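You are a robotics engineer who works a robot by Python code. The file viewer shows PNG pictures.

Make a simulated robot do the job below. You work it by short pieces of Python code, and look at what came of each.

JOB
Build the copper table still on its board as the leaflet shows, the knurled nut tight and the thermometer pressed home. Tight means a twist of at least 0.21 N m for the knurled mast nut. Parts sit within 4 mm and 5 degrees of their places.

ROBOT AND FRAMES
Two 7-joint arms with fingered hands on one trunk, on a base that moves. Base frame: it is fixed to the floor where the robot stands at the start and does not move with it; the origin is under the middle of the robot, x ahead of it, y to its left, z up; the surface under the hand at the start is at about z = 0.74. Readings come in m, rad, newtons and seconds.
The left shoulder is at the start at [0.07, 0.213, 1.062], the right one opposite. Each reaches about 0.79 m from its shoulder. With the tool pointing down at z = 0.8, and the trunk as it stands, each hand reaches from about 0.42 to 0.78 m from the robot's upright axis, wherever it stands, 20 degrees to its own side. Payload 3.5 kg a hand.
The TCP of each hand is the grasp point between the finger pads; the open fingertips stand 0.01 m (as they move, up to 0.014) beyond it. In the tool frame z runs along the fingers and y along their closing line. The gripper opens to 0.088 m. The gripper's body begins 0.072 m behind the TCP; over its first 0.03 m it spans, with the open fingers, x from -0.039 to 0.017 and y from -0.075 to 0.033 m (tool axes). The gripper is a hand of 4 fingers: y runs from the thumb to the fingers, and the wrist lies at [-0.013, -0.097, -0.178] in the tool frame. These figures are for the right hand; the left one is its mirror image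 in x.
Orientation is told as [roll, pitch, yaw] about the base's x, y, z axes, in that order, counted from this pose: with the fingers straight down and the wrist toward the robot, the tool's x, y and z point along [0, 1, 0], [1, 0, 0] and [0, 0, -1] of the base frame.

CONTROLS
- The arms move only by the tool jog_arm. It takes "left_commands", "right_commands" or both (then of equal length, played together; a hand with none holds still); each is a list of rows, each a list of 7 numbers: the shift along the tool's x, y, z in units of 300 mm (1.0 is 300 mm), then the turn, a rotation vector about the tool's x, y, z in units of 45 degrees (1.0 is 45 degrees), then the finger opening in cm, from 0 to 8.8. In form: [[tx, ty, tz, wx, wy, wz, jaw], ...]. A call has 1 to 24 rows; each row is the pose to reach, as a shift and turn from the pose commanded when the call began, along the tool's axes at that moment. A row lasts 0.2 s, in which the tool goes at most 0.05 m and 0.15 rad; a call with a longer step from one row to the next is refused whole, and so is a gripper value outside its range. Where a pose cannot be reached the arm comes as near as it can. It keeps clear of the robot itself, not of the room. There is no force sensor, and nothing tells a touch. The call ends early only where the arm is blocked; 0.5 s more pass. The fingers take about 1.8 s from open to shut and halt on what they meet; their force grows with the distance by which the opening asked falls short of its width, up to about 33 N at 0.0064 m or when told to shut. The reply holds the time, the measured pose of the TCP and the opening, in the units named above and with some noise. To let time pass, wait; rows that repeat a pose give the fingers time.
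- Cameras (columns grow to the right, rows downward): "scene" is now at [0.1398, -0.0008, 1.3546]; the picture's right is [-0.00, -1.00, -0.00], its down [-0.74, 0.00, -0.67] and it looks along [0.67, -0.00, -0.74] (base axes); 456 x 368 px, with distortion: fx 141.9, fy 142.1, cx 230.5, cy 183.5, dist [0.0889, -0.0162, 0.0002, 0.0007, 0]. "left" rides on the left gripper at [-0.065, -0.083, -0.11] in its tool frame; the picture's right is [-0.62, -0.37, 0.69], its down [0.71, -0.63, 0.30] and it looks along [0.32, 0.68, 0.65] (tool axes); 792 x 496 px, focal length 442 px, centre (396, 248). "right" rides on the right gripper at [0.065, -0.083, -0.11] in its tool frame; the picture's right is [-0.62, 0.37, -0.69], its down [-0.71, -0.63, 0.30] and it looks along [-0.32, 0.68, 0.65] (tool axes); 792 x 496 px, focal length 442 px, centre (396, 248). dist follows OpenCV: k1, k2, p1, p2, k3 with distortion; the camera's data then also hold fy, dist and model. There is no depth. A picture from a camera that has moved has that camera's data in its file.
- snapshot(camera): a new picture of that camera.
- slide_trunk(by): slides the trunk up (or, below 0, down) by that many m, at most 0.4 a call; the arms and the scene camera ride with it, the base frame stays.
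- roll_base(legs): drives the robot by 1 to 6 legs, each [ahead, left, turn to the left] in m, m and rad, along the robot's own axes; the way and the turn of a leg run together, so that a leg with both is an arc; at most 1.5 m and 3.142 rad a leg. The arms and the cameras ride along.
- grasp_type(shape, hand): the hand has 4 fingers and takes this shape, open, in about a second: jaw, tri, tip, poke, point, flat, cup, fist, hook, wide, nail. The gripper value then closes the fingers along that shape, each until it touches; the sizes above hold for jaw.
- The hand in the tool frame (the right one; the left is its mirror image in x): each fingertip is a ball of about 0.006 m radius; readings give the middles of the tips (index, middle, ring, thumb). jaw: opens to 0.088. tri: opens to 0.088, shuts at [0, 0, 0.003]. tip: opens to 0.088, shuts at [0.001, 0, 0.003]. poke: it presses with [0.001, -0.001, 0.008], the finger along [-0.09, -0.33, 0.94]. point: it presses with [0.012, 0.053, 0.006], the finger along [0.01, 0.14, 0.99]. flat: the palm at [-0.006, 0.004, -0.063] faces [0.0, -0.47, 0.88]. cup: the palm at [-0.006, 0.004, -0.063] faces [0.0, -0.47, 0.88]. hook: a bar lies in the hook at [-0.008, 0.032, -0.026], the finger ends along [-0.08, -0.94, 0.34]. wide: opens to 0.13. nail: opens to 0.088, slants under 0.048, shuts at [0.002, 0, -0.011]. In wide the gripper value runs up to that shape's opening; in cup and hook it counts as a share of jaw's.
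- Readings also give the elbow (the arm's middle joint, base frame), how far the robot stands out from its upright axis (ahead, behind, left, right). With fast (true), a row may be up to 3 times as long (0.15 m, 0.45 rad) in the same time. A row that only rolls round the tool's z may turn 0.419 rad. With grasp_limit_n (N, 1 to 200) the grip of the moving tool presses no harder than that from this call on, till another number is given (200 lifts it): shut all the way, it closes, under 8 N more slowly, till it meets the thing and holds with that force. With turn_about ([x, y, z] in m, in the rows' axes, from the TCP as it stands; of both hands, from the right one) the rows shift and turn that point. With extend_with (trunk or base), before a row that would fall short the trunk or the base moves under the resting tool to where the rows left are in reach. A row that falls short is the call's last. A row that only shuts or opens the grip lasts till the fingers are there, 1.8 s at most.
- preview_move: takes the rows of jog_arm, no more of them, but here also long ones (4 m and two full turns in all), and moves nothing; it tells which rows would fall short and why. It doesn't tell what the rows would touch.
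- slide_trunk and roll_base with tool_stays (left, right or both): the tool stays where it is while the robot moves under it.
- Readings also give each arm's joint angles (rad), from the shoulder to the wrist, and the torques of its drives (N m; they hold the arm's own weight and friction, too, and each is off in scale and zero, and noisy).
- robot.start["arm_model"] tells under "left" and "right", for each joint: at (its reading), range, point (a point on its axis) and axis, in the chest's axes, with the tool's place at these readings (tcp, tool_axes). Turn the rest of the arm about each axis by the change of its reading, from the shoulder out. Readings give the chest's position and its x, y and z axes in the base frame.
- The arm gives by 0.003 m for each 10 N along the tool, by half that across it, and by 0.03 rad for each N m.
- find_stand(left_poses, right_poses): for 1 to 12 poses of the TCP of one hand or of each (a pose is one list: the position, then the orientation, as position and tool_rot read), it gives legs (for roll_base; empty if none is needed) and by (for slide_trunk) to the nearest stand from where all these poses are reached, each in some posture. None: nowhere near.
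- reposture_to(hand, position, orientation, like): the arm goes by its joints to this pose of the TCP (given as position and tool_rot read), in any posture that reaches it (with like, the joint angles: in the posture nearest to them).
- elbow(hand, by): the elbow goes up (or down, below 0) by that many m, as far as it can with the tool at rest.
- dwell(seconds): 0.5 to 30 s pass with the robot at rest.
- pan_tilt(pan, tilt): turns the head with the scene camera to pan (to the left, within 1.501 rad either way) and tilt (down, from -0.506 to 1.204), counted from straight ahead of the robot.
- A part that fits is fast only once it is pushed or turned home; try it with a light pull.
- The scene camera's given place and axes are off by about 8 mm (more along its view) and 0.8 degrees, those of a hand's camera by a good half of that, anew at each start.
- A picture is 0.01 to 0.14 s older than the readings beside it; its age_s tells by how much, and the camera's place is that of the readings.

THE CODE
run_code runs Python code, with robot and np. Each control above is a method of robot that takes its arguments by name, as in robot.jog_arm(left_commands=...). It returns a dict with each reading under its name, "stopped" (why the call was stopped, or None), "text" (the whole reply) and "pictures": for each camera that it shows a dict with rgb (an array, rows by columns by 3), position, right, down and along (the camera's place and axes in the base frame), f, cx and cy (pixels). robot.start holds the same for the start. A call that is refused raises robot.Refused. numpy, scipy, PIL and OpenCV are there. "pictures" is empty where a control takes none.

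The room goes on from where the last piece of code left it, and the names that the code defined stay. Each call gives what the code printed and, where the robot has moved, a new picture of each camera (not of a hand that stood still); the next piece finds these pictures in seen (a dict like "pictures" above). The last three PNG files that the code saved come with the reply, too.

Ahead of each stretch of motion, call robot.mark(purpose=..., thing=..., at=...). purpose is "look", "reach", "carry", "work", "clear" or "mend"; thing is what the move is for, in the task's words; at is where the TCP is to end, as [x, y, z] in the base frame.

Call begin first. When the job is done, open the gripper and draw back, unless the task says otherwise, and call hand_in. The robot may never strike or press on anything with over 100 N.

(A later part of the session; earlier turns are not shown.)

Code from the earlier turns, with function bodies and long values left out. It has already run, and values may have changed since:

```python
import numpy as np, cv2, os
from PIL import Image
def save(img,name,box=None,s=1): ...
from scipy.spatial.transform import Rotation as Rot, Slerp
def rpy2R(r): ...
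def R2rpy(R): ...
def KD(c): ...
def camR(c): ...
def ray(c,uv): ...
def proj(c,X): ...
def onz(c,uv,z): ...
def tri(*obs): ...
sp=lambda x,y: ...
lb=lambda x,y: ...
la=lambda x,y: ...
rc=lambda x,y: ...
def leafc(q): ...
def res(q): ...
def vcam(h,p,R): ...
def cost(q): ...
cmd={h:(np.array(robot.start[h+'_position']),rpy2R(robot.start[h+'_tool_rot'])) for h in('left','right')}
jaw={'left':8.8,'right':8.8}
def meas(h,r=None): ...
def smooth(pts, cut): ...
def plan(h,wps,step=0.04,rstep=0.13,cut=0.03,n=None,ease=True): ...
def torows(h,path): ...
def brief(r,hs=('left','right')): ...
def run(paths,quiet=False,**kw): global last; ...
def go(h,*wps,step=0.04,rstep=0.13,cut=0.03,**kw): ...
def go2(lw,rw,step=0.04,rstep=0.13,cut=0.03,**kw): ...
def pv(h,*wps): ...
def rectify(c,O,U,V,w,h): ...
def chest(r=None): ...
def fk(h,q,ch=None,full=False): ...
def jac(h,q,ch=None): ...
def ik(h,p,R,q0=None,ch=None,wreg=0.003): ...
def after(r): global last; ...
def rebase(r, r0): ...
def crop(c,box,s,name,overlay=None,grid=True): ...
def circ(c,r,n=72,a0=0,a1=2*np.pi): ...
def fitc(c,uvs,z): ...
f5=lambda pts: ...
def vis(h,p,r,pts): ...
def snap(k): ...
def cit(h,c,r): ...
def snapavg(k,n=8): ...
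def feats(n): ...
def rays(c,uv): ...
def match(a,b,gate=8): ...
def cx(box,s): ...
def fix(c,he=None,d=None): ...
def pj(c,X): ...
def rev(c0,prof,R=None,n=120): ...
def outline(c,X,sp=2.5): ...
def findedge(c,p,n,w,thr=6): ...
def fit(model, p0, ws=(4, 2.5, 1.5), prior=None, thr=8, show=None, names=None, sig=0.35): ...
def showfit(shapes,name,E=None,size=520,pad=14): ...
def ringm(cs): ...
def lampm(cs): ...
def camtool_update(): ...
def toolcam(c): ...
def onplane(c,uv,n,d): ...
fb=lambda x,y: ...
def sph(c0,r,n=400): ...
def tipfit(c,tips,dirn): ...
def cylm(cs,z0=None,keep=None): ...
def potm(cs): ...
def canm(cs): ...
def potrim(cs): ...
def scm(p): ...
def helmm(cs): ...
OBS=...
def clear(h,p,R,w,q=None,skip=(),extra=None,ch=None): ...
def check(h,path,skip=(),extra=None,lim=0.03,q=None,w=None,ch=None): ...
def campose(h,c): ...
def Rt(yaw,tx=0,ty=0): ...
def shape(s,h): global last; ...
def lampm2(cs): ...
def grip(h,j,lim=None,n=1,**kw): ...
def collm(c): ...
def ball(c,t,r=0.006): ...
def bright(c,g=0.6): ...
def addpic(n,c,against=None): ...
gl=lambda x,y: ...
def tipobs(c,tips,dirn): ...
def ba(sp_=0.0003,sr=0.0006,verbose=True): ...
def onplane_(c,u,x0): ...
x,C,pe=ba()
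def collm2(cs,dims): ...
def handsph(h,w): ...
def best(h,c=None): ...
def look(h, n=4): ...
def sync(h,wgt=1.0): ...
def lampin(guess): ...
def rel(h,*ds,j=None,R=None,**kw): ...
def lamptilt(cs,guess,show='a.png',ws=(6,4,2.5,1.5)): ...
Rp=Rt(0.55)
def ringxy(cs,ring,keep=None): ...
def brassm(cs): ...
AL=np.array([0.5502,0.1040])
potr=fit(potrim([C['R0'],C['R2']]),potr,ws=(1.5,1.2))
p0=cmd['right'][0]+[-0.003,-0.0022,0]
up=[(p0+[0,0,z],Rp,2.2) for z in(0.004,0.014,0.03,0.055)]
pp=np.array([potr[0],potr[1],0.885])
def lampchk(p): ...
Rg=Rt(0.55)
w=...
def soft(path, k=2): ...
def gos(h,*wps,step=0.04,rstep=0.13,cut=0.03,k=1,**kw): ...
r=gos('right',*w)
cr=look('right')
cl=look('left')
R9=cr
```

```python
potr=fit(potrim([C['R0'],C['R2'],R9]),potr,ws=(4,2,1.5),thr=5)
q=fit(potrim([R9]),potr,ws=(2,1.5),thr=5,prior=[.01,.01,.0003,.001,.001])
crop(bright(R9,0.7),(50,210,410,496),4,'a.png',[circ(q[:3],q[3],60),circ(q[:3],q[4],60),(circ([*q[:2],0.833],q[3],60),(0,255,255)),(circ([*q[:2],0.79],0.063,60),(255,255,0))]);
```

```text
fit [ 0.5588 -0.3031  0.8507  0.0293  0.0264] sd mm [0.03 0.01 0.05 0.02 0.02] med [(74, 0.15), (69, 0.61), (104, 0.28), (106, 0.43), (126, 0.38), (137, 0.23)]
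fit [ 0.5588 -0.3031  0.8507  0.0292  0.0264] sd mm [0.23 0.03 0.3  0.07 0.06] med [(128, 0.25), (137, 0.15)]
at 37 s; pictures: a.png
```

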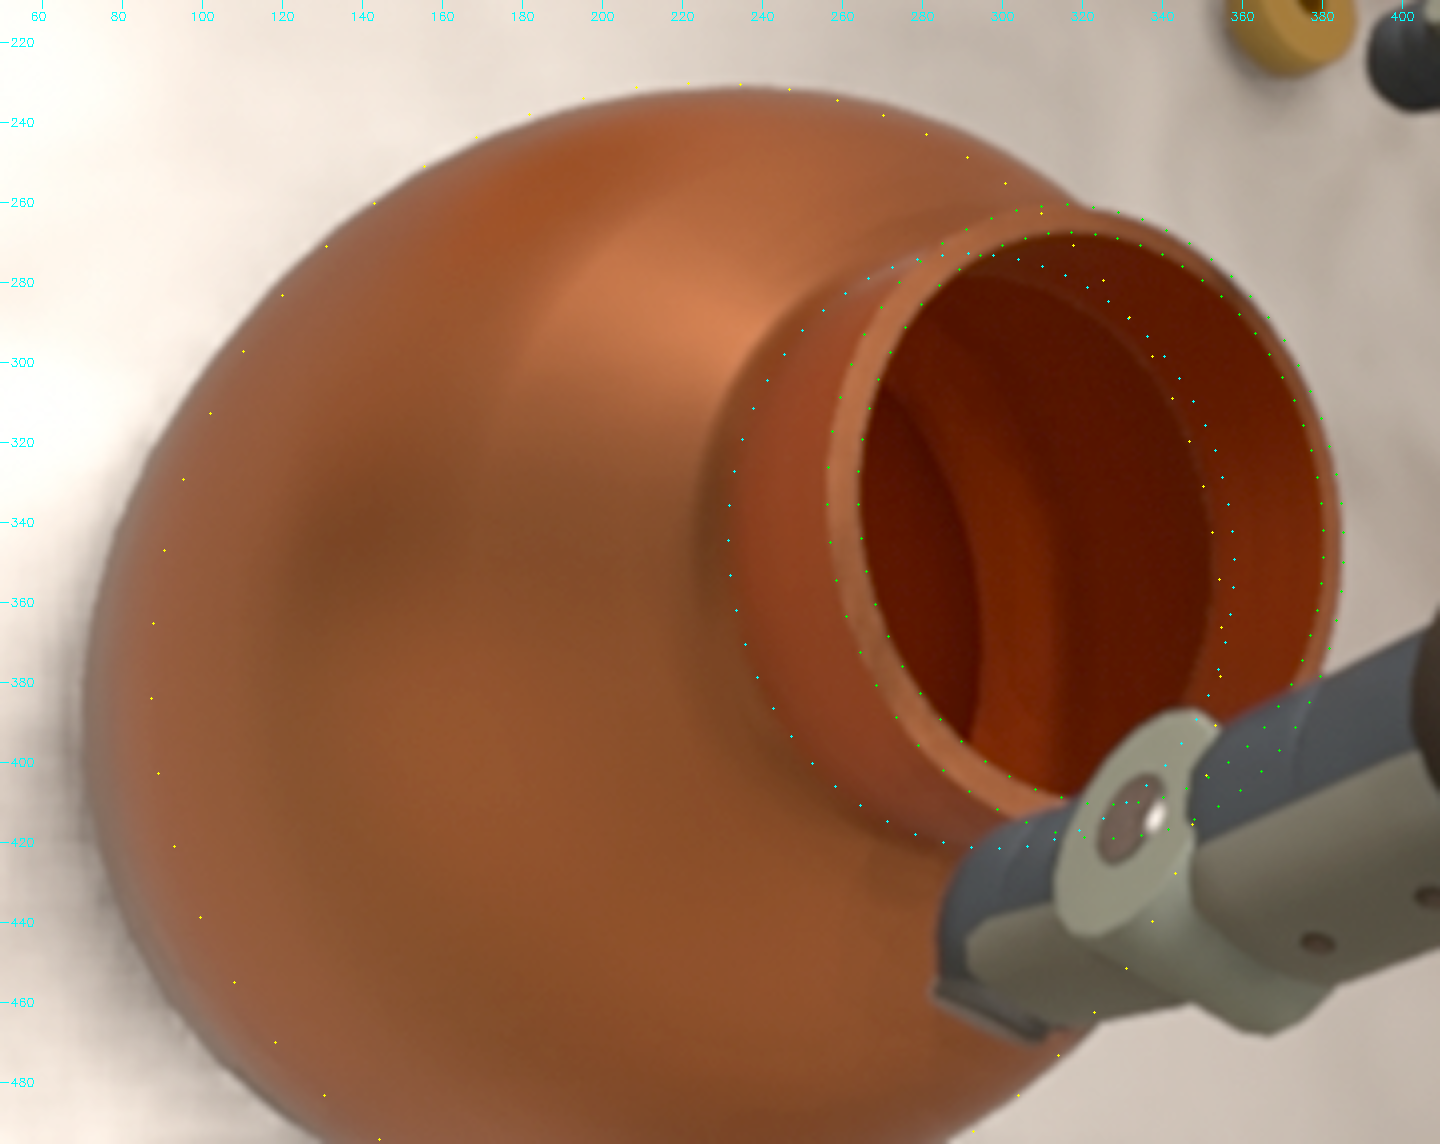

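```python
sync('right',0.8)
pg=np.array([0.5588,-0.3031,0.8468])-Rg@[0,0.0004,0]
r=gos('right',(pg+[0,0,0.018],Rg,7.4),(pg,Rg,7.0),step=0.014,cut=0.004)
cr=look('right');q=fit(potrim([cr]),potr,ws=(3,2,1.5),thr=5,prior=[.01,.01,.0003,.0002,.0002],show='a.png');p,R=cr['tcp'];e=R.T@(q[:3]-p);print('rim in tool',e*1e3,r['right_fingertips'])
if abs(e[0])<0.002 and abs(e[1])<0.003 and -0.006<e[2]<-0.002:
    r=grip('right',0,25)
    cr=look('right');q=fit(potrim([cr]),potr,ws=(3,2,1.5),thr=5,prior=[.01,.01,.0003,.0002,.0002],show='a.png');p,R=cr['tcp'];print('rim in tool',R.T@(q[:3]-p)*1e3)
```

```text
sync right [ 1.1  1.5 -1.1] [-0.8 -0.9 -2.8]
t 38.4 stopped None
right [0.5587, -0.3034, 0.8474] [-0.002, -0.001, 0.548] w 0.0694 err mm [ 0.2 -0.1  0.6] q [2.587, 1.538, 0.644, 2.238, 0.983, 0.024, -1.414] tq [7.15, -8.25, 5.24, -0.6, -0.97, -0.01, 0.06]
fit [ 0.5597 -0.3039  0.8507  0.0292  0.0265] sd mm [0.27 0.03 0.26 0.08 0.07] med [(88, 0.29), (110, 0.09)]
rim in tool [-1.1957  0.9704 -2.9218] [[0.0068, 0.041, 0.0036], [-0.0073, 0.041, 0.0033], [-0.0209, -0.0065, -0.0458], [0.0012, -0.0417, 0.0018]]
t 39.9 stopped None
right [0.5582, -0.3037, 0.8474] [-0.002, -0.001, 0.548] w 0.0461 err mm [-0.3 -0.4  0.6] q [2.587, 1.538, 0.644, 2.238, 0.984, 0.023, -1.414] tq [6.97, -9.02, 5.55, -1.08, -1.47, 0.05, 0.11]
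[[0.0082, 0.0312, 0.0034], [-0.0081, 0.0312, 0.0031], [-0.0208, -0.0068, -0.0498], [0.0001, -0.0304, 0.0031]]
fit [ 0.56   -0.3036  0.8507  0.0292  0.0265] sd mm [0.27 0.03 0.26 0.08 0.07] med [(86, 0.28), (99, 0.11)]
rim in tool [-1.0985  1.9156 -2.8942]
at 40 s; pictures: scene, right, a.png
```

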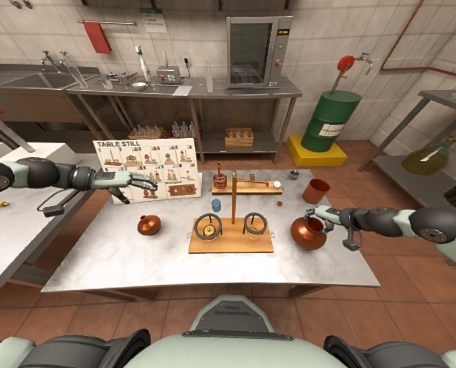

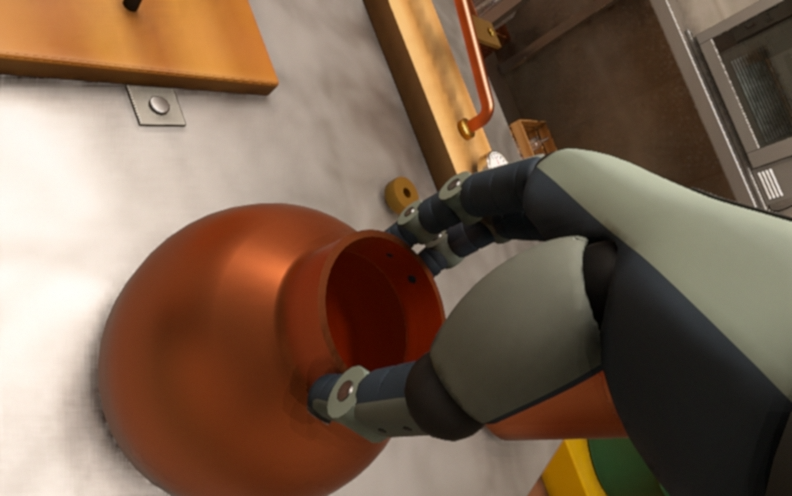

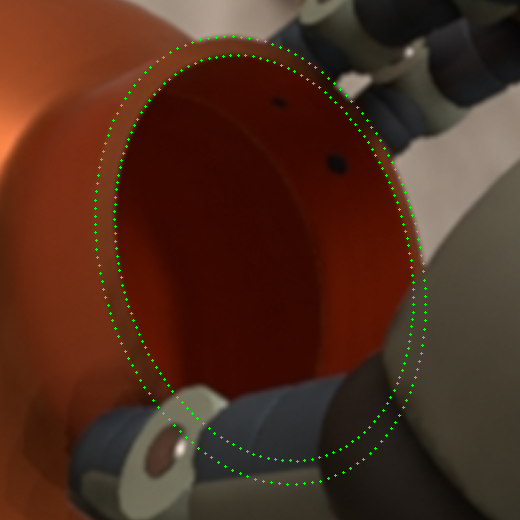

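```python
R10=cr
def potbody(cs):
    def m(p):
        x,y,a,zc,b1,b2=p;t=np.linspace(0,1.1,12);prof=list(zip(zc+b1*np.sin(t),a*np.cos(t)))+list(zip(zc-b2*np.sin(t[:10]),a*np.cos(t[:10])))
        return [(c,rev((x,y),prof,n=72),(lambda a,b:a[:,0]<310) if c in(R9,R10) else None) if False else (c,rev((x,y),prof,n=72),(lambda a,b:a[:,0]<310) if (c is R9 or c is R10) else None) for c in cs]
    return m
pb=fit(potbody([C['R0'],C['R2'],R9,R10]),[0.5588,-0.3031,0.0625,0.785,0.055,0.055],ws=(6,3,2),show='a.png')
robot.mark(purpose='carry',thing='pot',at=[*map(float,AL),0.93])
heldpot=np.array([[0,0,0.058,0.064]])
wp=[([0.555,-0.295,0.925],Rg),([0.53,-0.21,0.99],Rg),([0.50,-0.06,0.99],Rg),([0.50,0.07,0.975],Rg),([*AL,0.962],Rg),([*AL,0.948],Rg)]
check('right',plan('right',wp),skip=('pot','potneck'),extra=heldpot,lim=0.05,w=0.05)
pv('right',*wp)
r=rel('right',[0,0,0.004],[0,0,0.014],[0,0,0.03]);print(r['right_fingertips'])
cr=look('right');Image.fromarray(np.hstack([crop(R10,(90,190,460,496),2,None),crop(cr,(90,190,460,496),2,None)])).save('b.png')
```

```text
fit [ 0.5588 -0.3031  0.0629  0.7774  0.0633  0.0837] sd mm [0.05 0.03 0.04 0.33 0.62 1.53] med [(150, 0.17), (68, 0.12), (52, 1.32), (61, 0.42)]
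rows 15 ik err 0.0001 limit margin 0.03 q end [ 2.23  0.05  1.42  1.94  1.1   0.06 -0.14] [('table', 3, 'held', 0), ('ringL', 10, 'held', 14), ('legL3', 15, 'held', 14), ('legL2', 15, 'held', 14), ('legL1', 15, 'held', 14), ('ringR', 18, 'held', 8), ('mast', 27, 'held', 10), ('legR2', 31, 'held', 6), ('legR3', 32, 'held', 9), ('lamp', 36, 'held', 14)]
every row is in reach
right fingertips at the last pose, as now bent (base frame): [[0.571, 0.126, 0.946], [0.579, 0.112, 0.946], [0.554, 0.082, 0.999], [0.522, 0.087, 0.946]]
t 41.0 stopped None
right [0.5564, -0.3038, 0.8761] [-0.002, -0.001, 0.548] w 0.0442 err mm [-2.1 -0.5 -0.7] q [2.653, 1.525, 0.7, 2.248, 1.072, -0.042, -1.358] tq [9.15, -9.66, 7.07, -1.77, -1.76, 0.01, 0.12]
[[0.0082, 0.0312, 0.0034], [-0.0081, 0.0312, 0.0031], [-0.0209, -0.0038, -0.0553], [0.0001, -0.0304, 0.0031]]
at 41 s; pictures: scene, right, a.png, b.png
```

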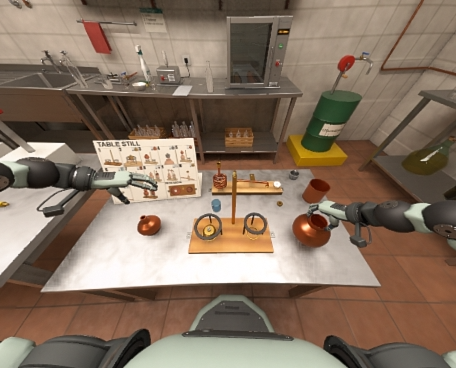

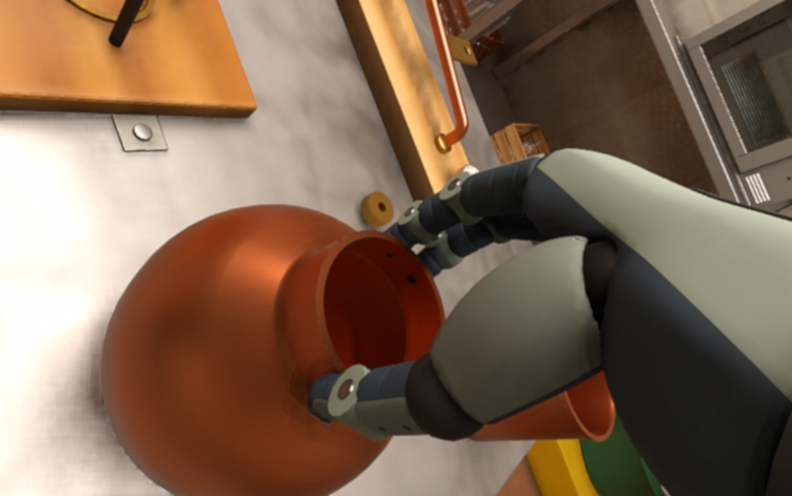

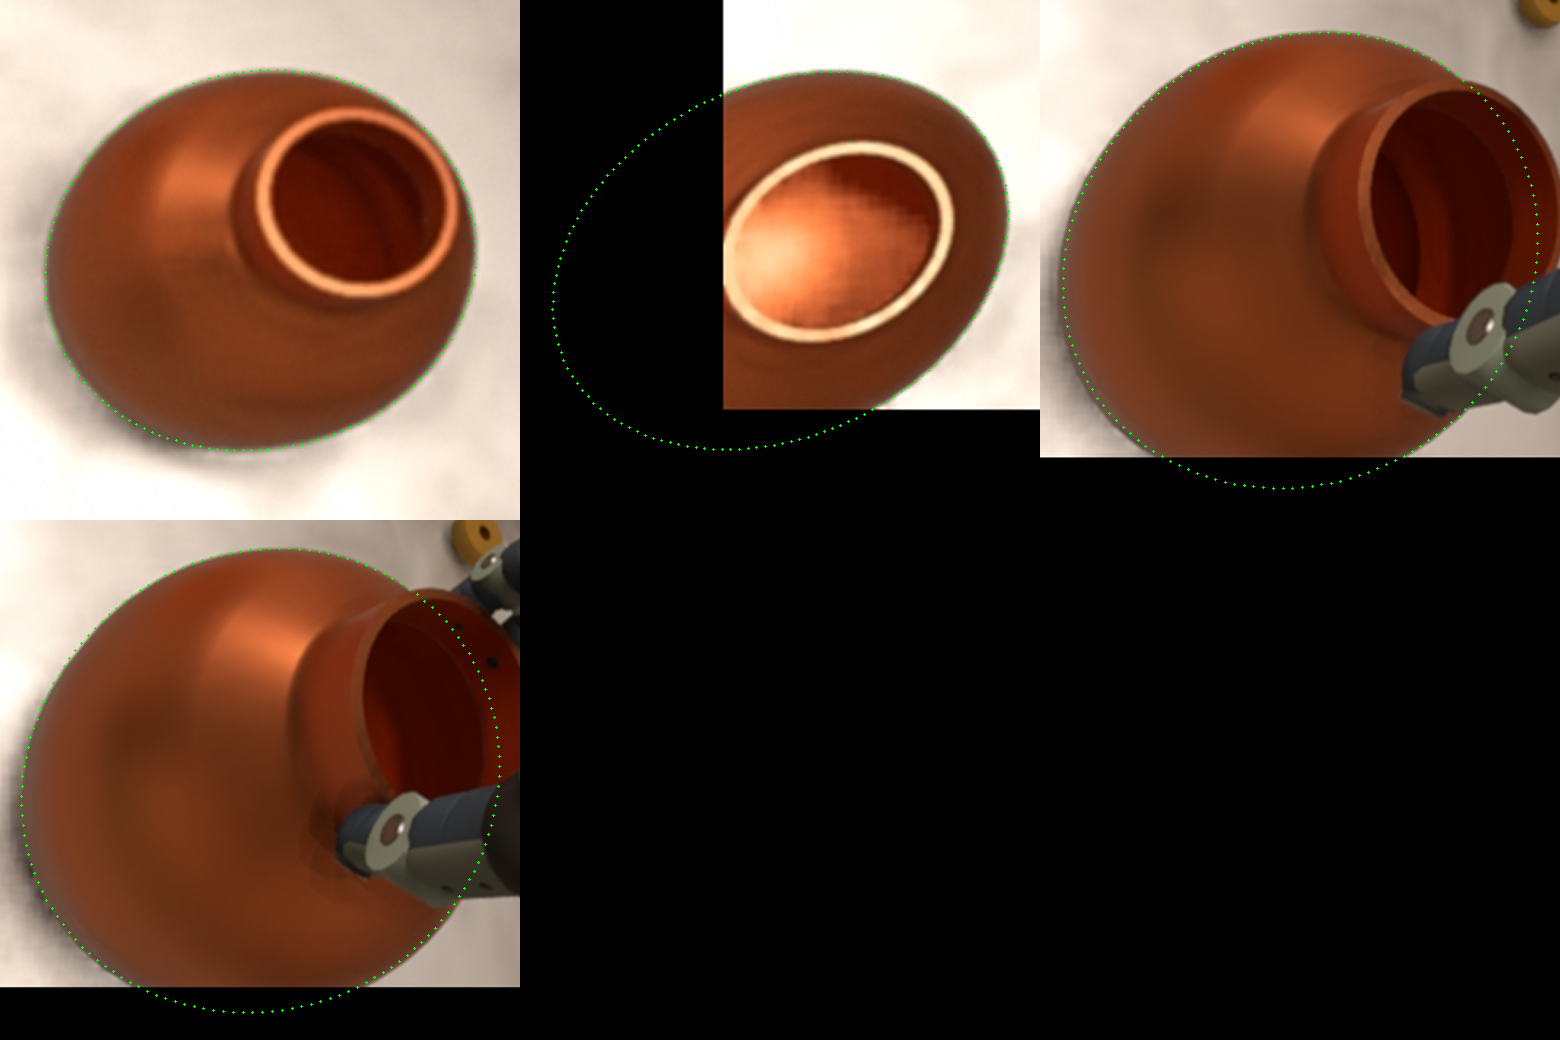

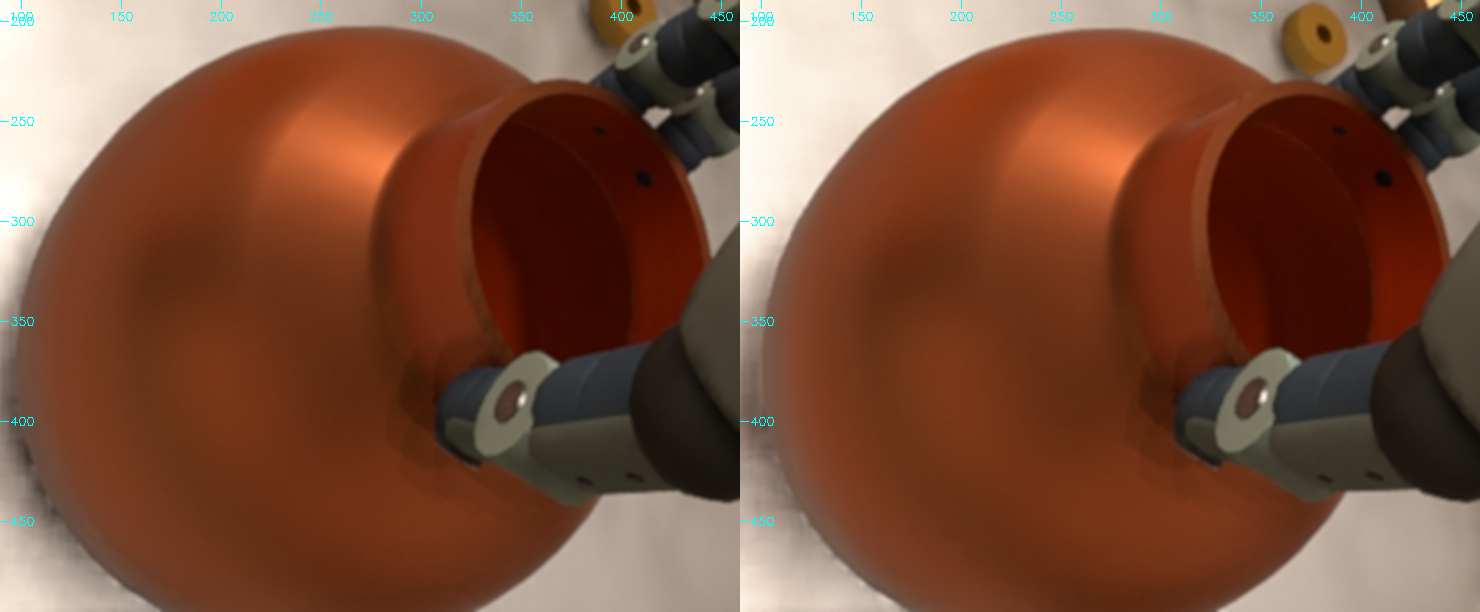

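```python
r=gos('right',*wp,step=0.033);print(r['right_fingertips'])
cr=look('right');cl=look('left');sync('right',0)
crop(cl,(420,0,740,260),4,'a.png');
```

```text
t 45.8 stopped None
right [0.5483, 0.1036, 0.9483] [-0.002, -0.001, 0.548] w 0.044 err mm [-1.9 -0.4  0.3] q [2.445, -0.003, 1.216, 1.993, 0.838, -0.005, -0.028] tq [12.94, 6.18, 4.06, -5.9, -0.19, 0.87, 0.07]
[[0.0082, 0.0312, 0.0034], [-0.0068, 0.0317, 0.0038], [-0.0209, -0.0038, -0.0553], [0.0001, -0.0304, 0.0031]]
sync right [-1.8 -1.1  0.8] [-1.  -1.  -1.4]
at 46 s; pictures: scene, right, a.png
```

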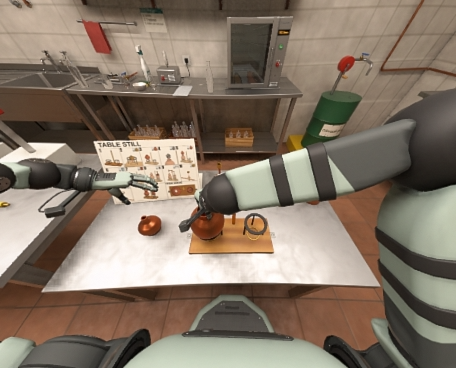

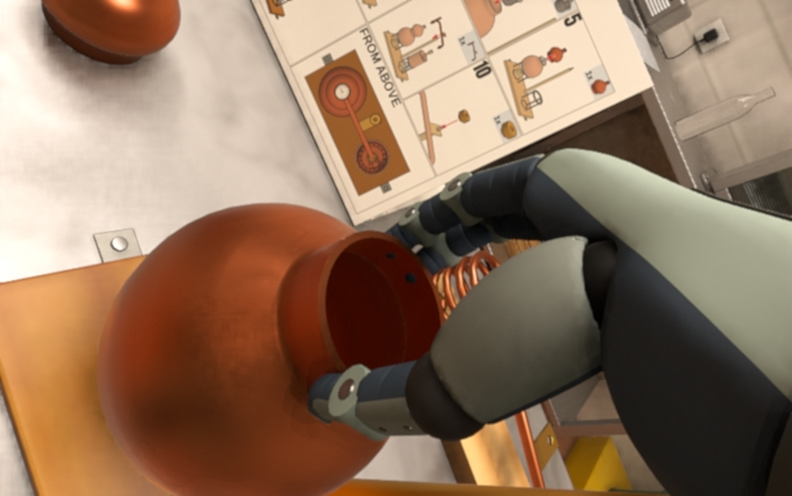

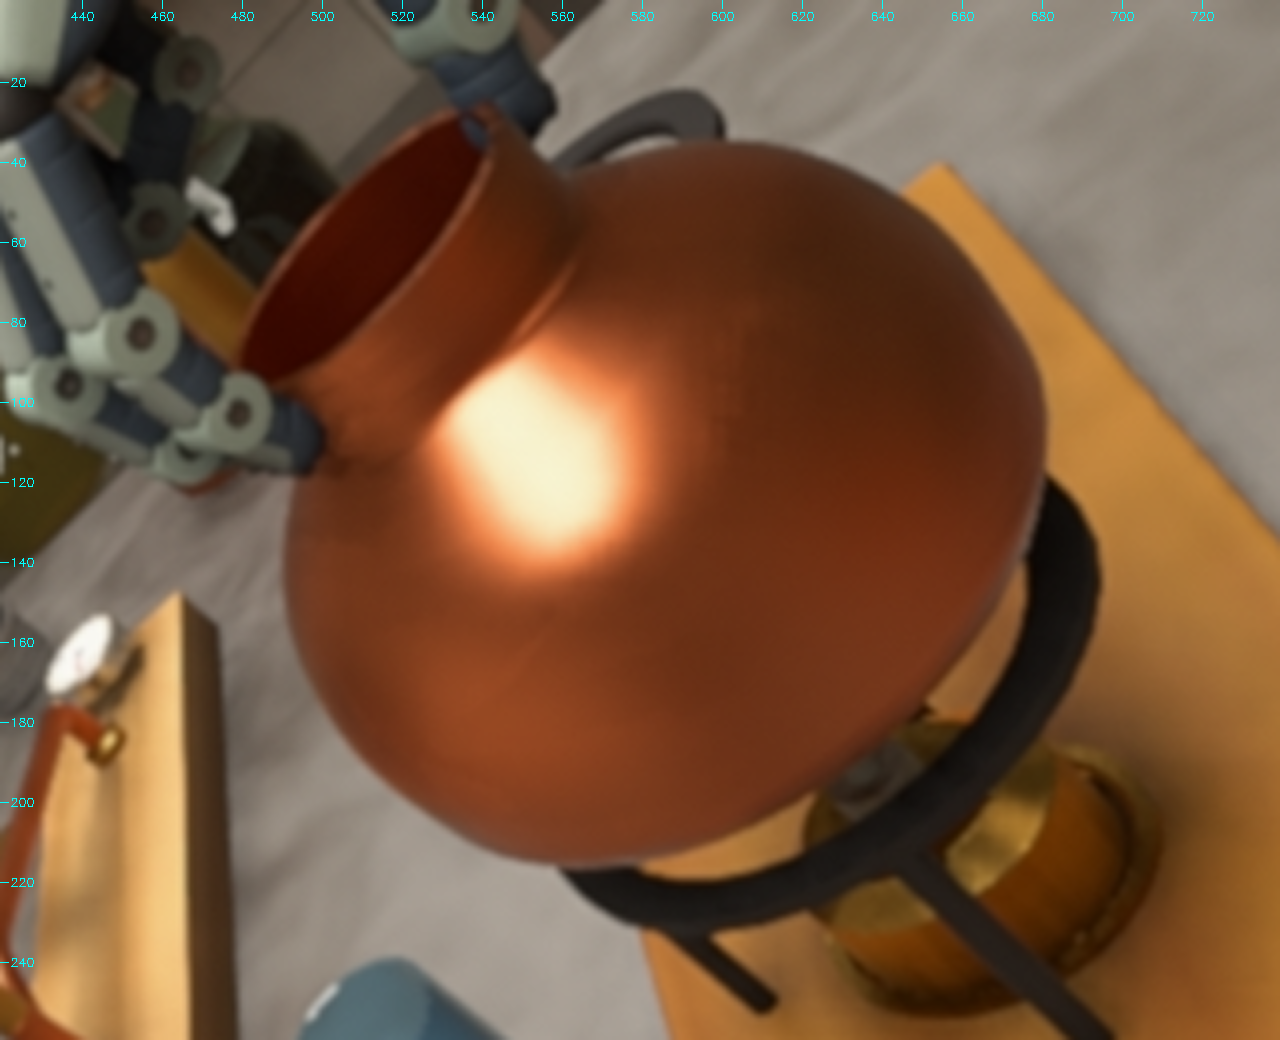

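```python
R11,L11=cr,cl
HK=np.array([0.0,0.006,0.014,0.024,0.034,0.046,0.058,0.068,0.078,0.086])
from scipy.interpolate import CubicSpline
def potshape(c,pos,Q,rk,keep=None,rim=True,body=True):
    hs=np.linspace(0,0.086,30);prof=list(zip(hs-0.1095,CubicSpline(HK,rk)(hs)));o=[]
    if body: o.append((c,rev(pos,prof,Q,n=60),keep))
    if rim: o+=[(c,rev(pos,[(0,0.0293)],Q),rim if callable(rim) else None),(c,rev(pos,[(0,0.0264)],Q),rim if callable(rim) else None)]
    return o
kR=lambda a,b:a[:,0]<310
kRrim=lambda a,b:(a[:,1]<360)&(a[:,0]<430)
kL=lambda a,b:(b@[-0.75,-0.66]<0.55)
def tq(a,b): return Rot.from_rotvec([a,b,0]).as_matrix()
def m(p):
    rk=p[5:];Q=tq(p[3],p[4]);o=[]
    for c in(C['R0'],C['R2']): o+=potshape(c,[0.5588,-0.3031,0.8507],np.eye(3),rk,rim=False)
    o+=potshape(R9,[0.5588,-0.3031,0.8507],np.eye(3),rk,kR,rim=False)
    o+=potshape(R11,p[:3],Q,rk,kR,kRrim)+potshape(L11,p[:3],Q,rk,kL)
    return o
p,R=R11['tcp']
rk0=np.array([0.040,0.050,0.057,0.061,0.0625,0.062,0.0585,0.054,0.047,0.038])
pf=fit(m,[*(p+R@[-0.001,0.0015,-0.0029]),0,0,*rk0],ws=(6,4,2,1.5),prior=[.003]*3+[.05,.05]+[.01]*10,thr=5,show='a.png')
RK=pf[5:];print('belly centre',pf[:3]+tq(*pf[3:5])@[0,0,-0.075],'tilt deg',np.degrees(pf[3:5]))
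```

```text
fit [0.5496 0.1026 0.9523 0.0098 0.0094 0.0475 0.055  0.0603 0.0621 0.0629 0.0623 0.059  0.0545 0.0466 0.0381] sd mm [0.03 0.02 0.03 0.48 0.45 0.3  0.08 0.05 0.05 0.04 0.03 0.05 0.08 1.8  9.86] med [(150, 0.17), (68, 0.1), (46, 0.96), (63, 0.19), (69, 0.33), (79, 0.16), (98, 0.25), (74, 1.64), (77, 0.52)]
belly centre [0.5489 0.1033 0.8773] tilt deg [0.5587 0.5372]
at 46 s; pictures: a.png
```

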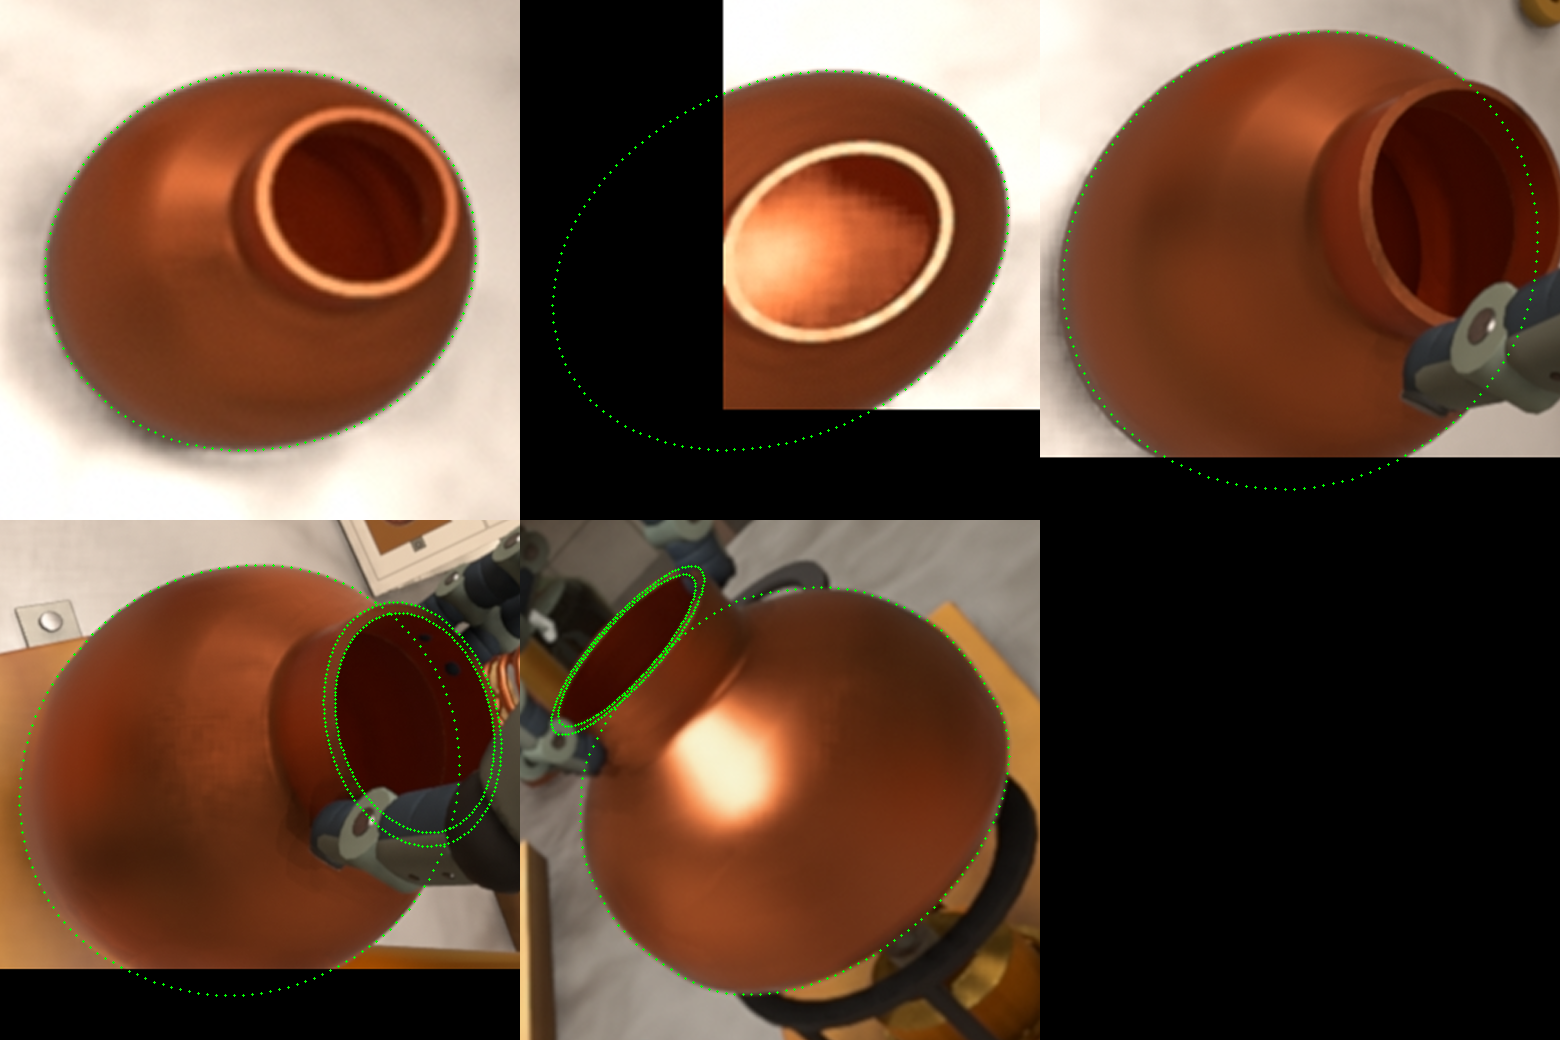

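```python
def potpose(cs,g,ws=(4,2,1.5),show='a.png',prior=[.004]*3+[.05,.05]):
    def m(p):
        o=[]
        for c in cs: o+=potshape(c,p[:3],tq(p[3],p[4]),RK,*( (kR,kRrim) if c['hand']=='right' else (kL,True)))
        return o
    q=fit(m,g,ws=ws,prior=prior,thr=5,show=show);print('foot',q[:3]+tq(*q[3:5])@[0,0,-0.1095],'tilt deg',np.degrees(q[3:5]));return q
def adjust(h,pivot,dR,dp):
    # new commanded pose: turn by dR about pivot (world), then shift by dp
    p0,Q=cmd[h];pm=best(h)[0];return p0+(dR@(pm-pivot)+pivot-pm)+dp,dR@Q
foot=pf[:3]+tq(*pf[3:5])@[0,0,-0.1095]
p1,Q1=adjust('right',foot,tq(-pf[3],-pf[4]),np.r_[AL-foot[:2],0])
r=run({'right':[(p1+[0,0,-z],Q1,0) for z in(0.004,0.009,0.013,0.0155)]})
cr=look('right');cl=look('left');q=potpose([cr,cl],[*AL,pf[2]-0.015,0,0]);print(cr['tcp'][0])
crop(cl,(520,60,740,280),5,'b.png');
```

```text
t 47.0 stopped None
right [0.5498, 0.1055, 0.9334] [-0.015, -0.001, 0.547] w 0.044 err mm [-1.   0.1  0.9] q [2.424, -0.033, 1.196, 1.993, 0.833, 0.033, -0.021] tq [12.51, 5.71, 4.11, -5.34, -0.1, 0.96, 0.12]
fit [0.5509 0.1036 0.9374 0.0089 0.0058] sd mm [0.03 0.02 0.03 0.46 0.39] med [(63, 0.25), (55, 0.43), (80, 0.15), (100, 0.33), (75, 1.21), (77, 0.33)]
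foot [0.5503 0.1046 0.8279] tilt deg [0.5076 0.3311]
[0.5494 0.1039 0.9342]
at 47 s; pictures: scene, right, a.png, b.png
```

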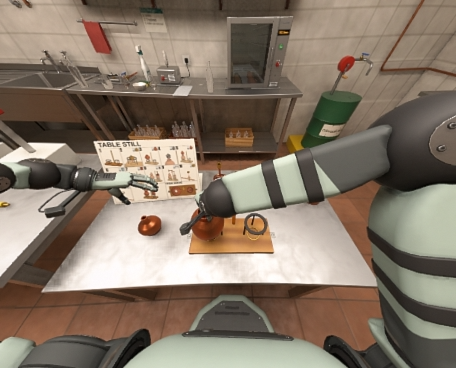

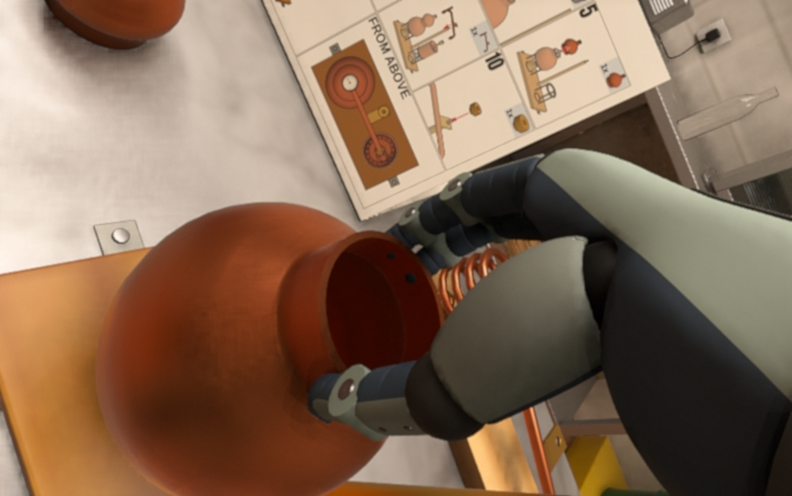

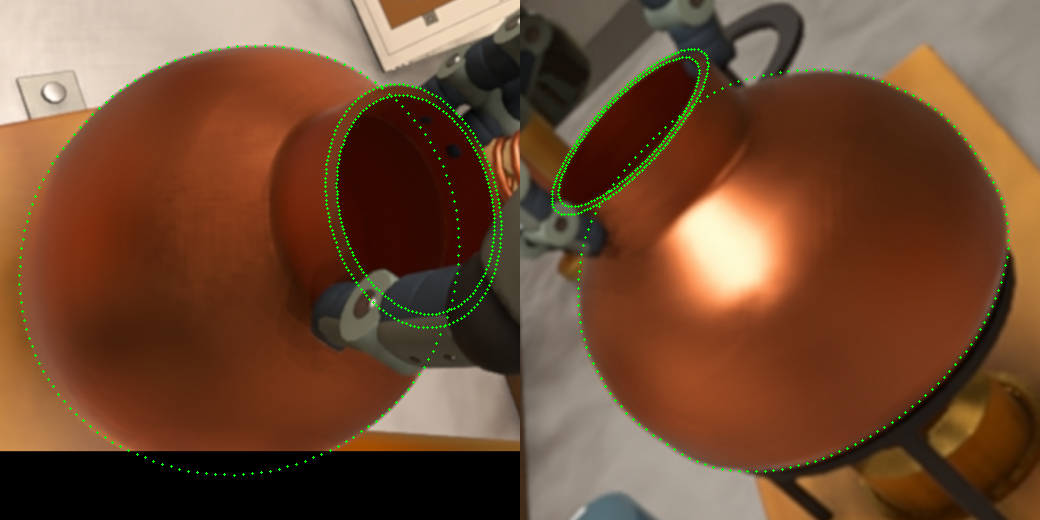

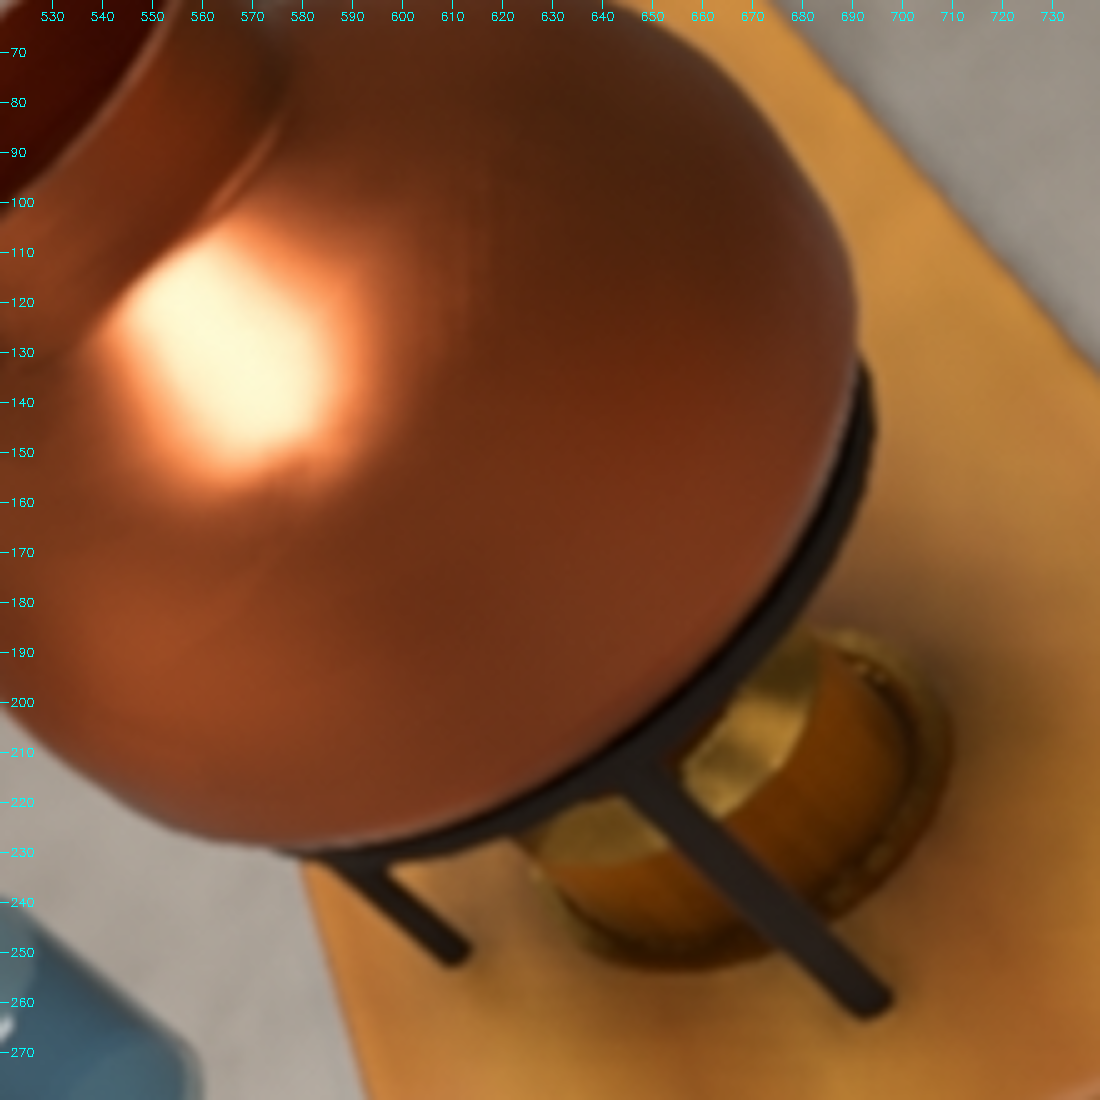

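```python
r=rel('right',[0,0,-0.0017],[0,0,-0.003])
cr=look('right');cl=look('left');q=potpose([cr,cl],[*q[:2],q[2]-0.002,*q[3:]]);print(cr['tcp'][0])
```

```text
t 47.9 stopped None
right [0.549, 0.1052, 0.9313] [-0.015, -0.001, 0.547] w 0.044 err mm [-1.8 -0.2  1.8] q [2.421, -0.037, 1.194, 1.995, 0.833, 0.04, -0.017] tq [12.0, 5.49, 3.68, -5.69, -0.21, 0.97, 0.06]
fit [0.5495 0.1043 0.9354 0.0067 0.0032] sd mm [0.03 0.02 0.03 0.47 0.41] med [(63, 0.2), (53, 0.43), (78, 0.25), (100, 0.51), (69, 1.18), (78, 0.54)]
foot [0.5491 0.105  0.8259] tilt deg [0.3822 0.1813]
[0.5484 0.1047 0.9317]
at 48 s; pictures: scene, a.png
```

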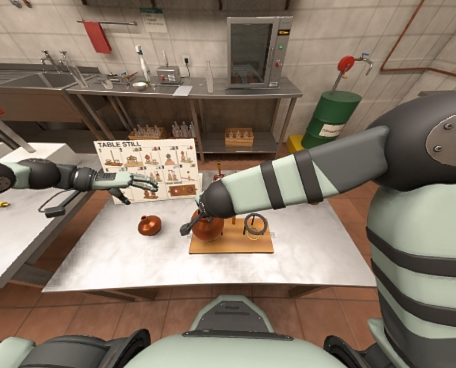

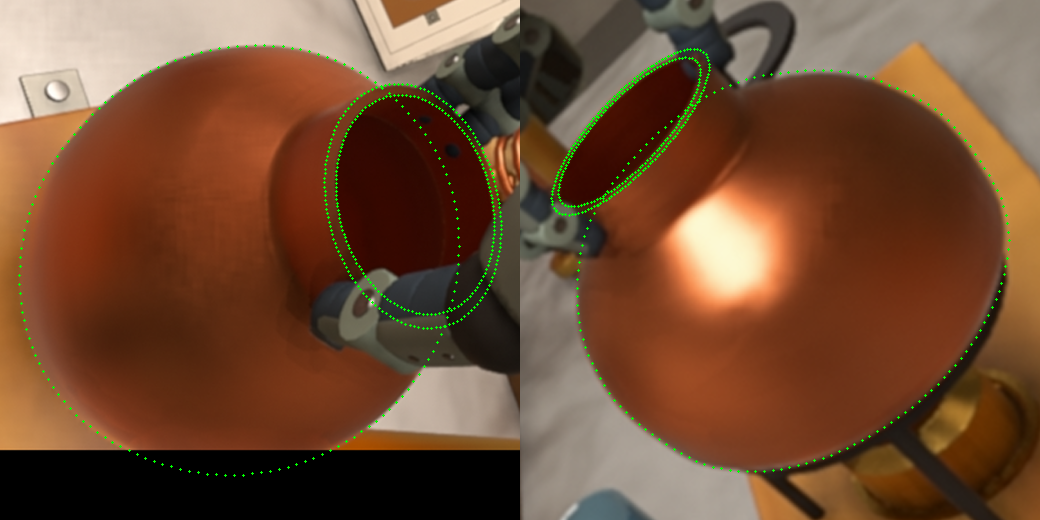

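```python
r=rel('right',[0.0005,-0.0004,-0.0017],[0.0005,-0.0004,-0.003])
cr=look('right');cl=look('left');q=potpose([cr,cl],[*q[:2],q[2]-0.001,*q[3:]]);print(cr['tcp'][0])
```

```text
t 48.6 stopped None
right [0.5504, 0.1037, 0.9308] [-0.015, -0.002, 0.547] w 0.0438 err mm [-0.9 -1.3  4.3] q [2.416, -0.04, 1.189, 1.991, 0.829, 0.044, -0.019] tq [10.07, 4.1, 2.52, -4.09, -0.13, 0.23, 0.01]
fit [0.5514 0.1037 0.935  0.0011 0.0101] sd mm [0.03 0.02 0.03 0.45 0.37] med [(63, 0.22), (51, 0.43), (77, 0.12), (99, 0.31), (77, 1.26), (77, 0.33)]
foot [0.5503 0.1038 0.8255] tilt deg [0.0621 0.5801]
[0.5502 0.104  0.9311]
at 49 s; pictures: scene, a.png
```

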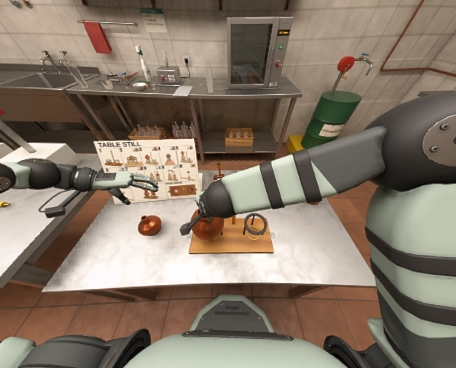

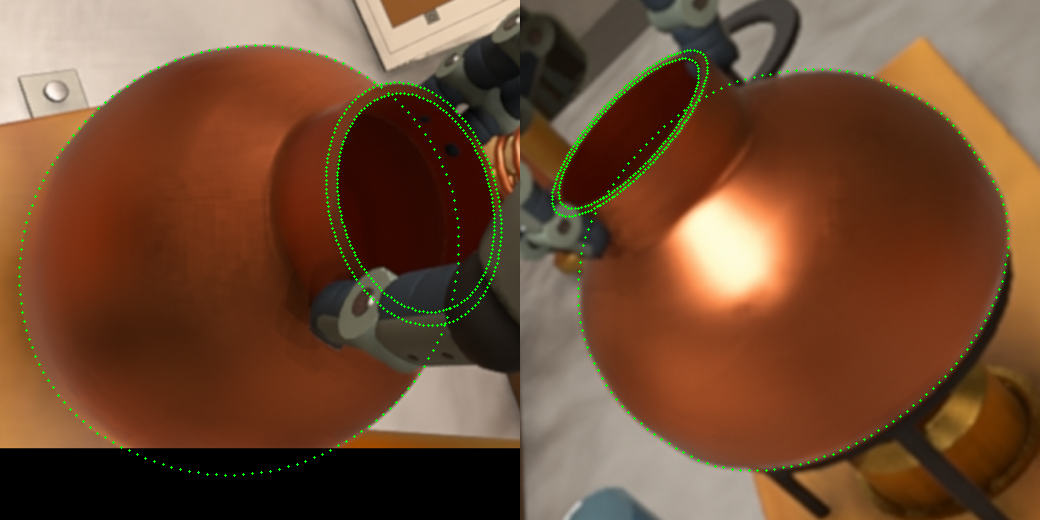

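```python
robot.mark(purpose='clear',thing='pot',at=[0.55,0.104,0.975])
p0,Q0=cmd['right']
r=run({'right':[(p0+[0,0,0.0025],Q0,7.0),(p0+[0,0,0.003],Q0,7.0),(p0+[0,0,0.003],Q0,7.0),(p0+[0,0,0.003],Q0,7.0)]});print(r['right_fingertips'])
if r['right_gripper_width']>0.064:
    r=rel('right',[0,0,0.008],[0,0,0.024],[0,0,0.04])
cr=look('right');cl=look('left');R12=cr;potP=potpose([cr,cl],[*AL,0.935,0,0])
for bx in(0.15,0.18,0.20,0.22):
    ch=(np.array([bx+0.002,0,1.062]),np.eye(3))
    print(bx,[(yaw,pt,[round(v,3) for v in (lambda o:(o[1],o[0][3]))(ik('right',np.array([0.918,-0.3505,0.795]),Rt(yaw,pt),[1.7,0.3,0.2,0.6,0,-0.5,-0.3],ch))]) for yaw in(-0.2,0.2) for pt in(0,-0.15,-0.3)])
Image.fromarray(np.hstack([crop(bright(C['R0'],0.8),(305,140,365,200),8,None),crop(bright(C['R2'],0.8),(262,193,322,253),8,None),crop(bright(C['L3'],0.8),(388,135,448,195),8,None)])).save('b.png')
```

```text
t 49.8 stopped None
right [0.5489, 0.1047, 0.9297] [-0.015, -0.001, 0.547] w 0.0741 err mm [-2.4 -0.3  0.2] q [2.416, -0.04, 1.189, 1.991, 0.829, 0.044, -0.019] tq [11.45, 5.14, 3.18, -3.91, -0.07, 0.3, 0.06]
[[0.008, 0.0428, 0.0031], [-0.0067, 0.0422, 0.0037], [-0.022, -0.0066, -0.0504], [0.0002, -0.0432, 0.0033]]
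t 50.9 stopped None
right [0.5497, 0.1042, 0.9697] [-0.015, -0.001, 0.547] w 0.0716 err mm [-1.6 -0.8  0.2] q [2.492, 0.005, 1.232, 1.96, 0.846, -0.073, -0.049] tq [10.64, 5.25, 2.98, -4.86, -0.08, 0.31, 0.0]
fit [ 0.5502  0.1048  0.9355  0.0041 -0.0007] sd mm [0.03 0.03 0.03 0.51 0.43] med [(78, 0.31), (78, 0.79), (81, 0.46), (100, 0.38), (70, 1.06), (78, 0.35)]
foot [0.5502 0.1053 0.826 ] tilt deg [ 0.2372 -0.0405]
0.15 [(-0.2, 0, [np.float64(0.027), np.float64(0.197)]), (-0.2, -0.15, [np.float64(0.007), np.float64(0.2)]), (-0.2, -0.3, [np.float64(0.0), np.float64(0.575)]), (0.2, 0, [np.float64(0.038), np.float64(0.197)]), (0.2, -0.15, [np.float64(0.022), np.float64(0.197)]), (0.2, -0.3, [np.float64(0.008), np.float64(0.2)])]
0.18 [(-0.2, 0, [np.float64(0.001), np.float64(0.215)]), (-0.2, -0.15, [np.float64(0.0), np.float64(0.728)]), (-0.2, -0.3, [np.float64(0.0), np.float64(0.927)]), (0.2, 0, [np.float64(0.013), np.float64(0.198)]), (0.2, -0.15, [np.float64(0.0), np.float64(0.374)]), (0.2, -0.3, [np.float64(0.0), np.float64(0.66)])]
0.2 [(-0.2, 0, [np.float64(0.0), np.float64(0.683)]), (-0.2, -0.15, [np.float64(0.0), np.float64(0.935)]), (-0.2, -0.3, [np.float64(0.0), np.float64(1.089)]), (0.2, 0, [np.float64(0.0), np.float64(0.386)]), (0.2, -0.15, [np.float64(0.0), np.float64(0.727)]), (0.2, -0.3, [np.float64(0.0), np.float64(0.882)])]
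0.22 [(-0.2, 0, [np.float64(0.0), np.float64(0.904)]), (-0.2, -0.15, [np.float64(0.0), np.float64(1.097)]), (-0.2, -0.3, [np.float64(0.0), np.float64(1.227)]), (0.2, 0, [np.float64(0.0), np.float64(0.735)]), (0.2, -0.15, [np.float64(0.0), np.float64(0.931)]), (0.2, -0.3, [np.float64(0.0), np.float64(1.048)])]
at 51 s; pictures: scene, right, a.png, b.png
```

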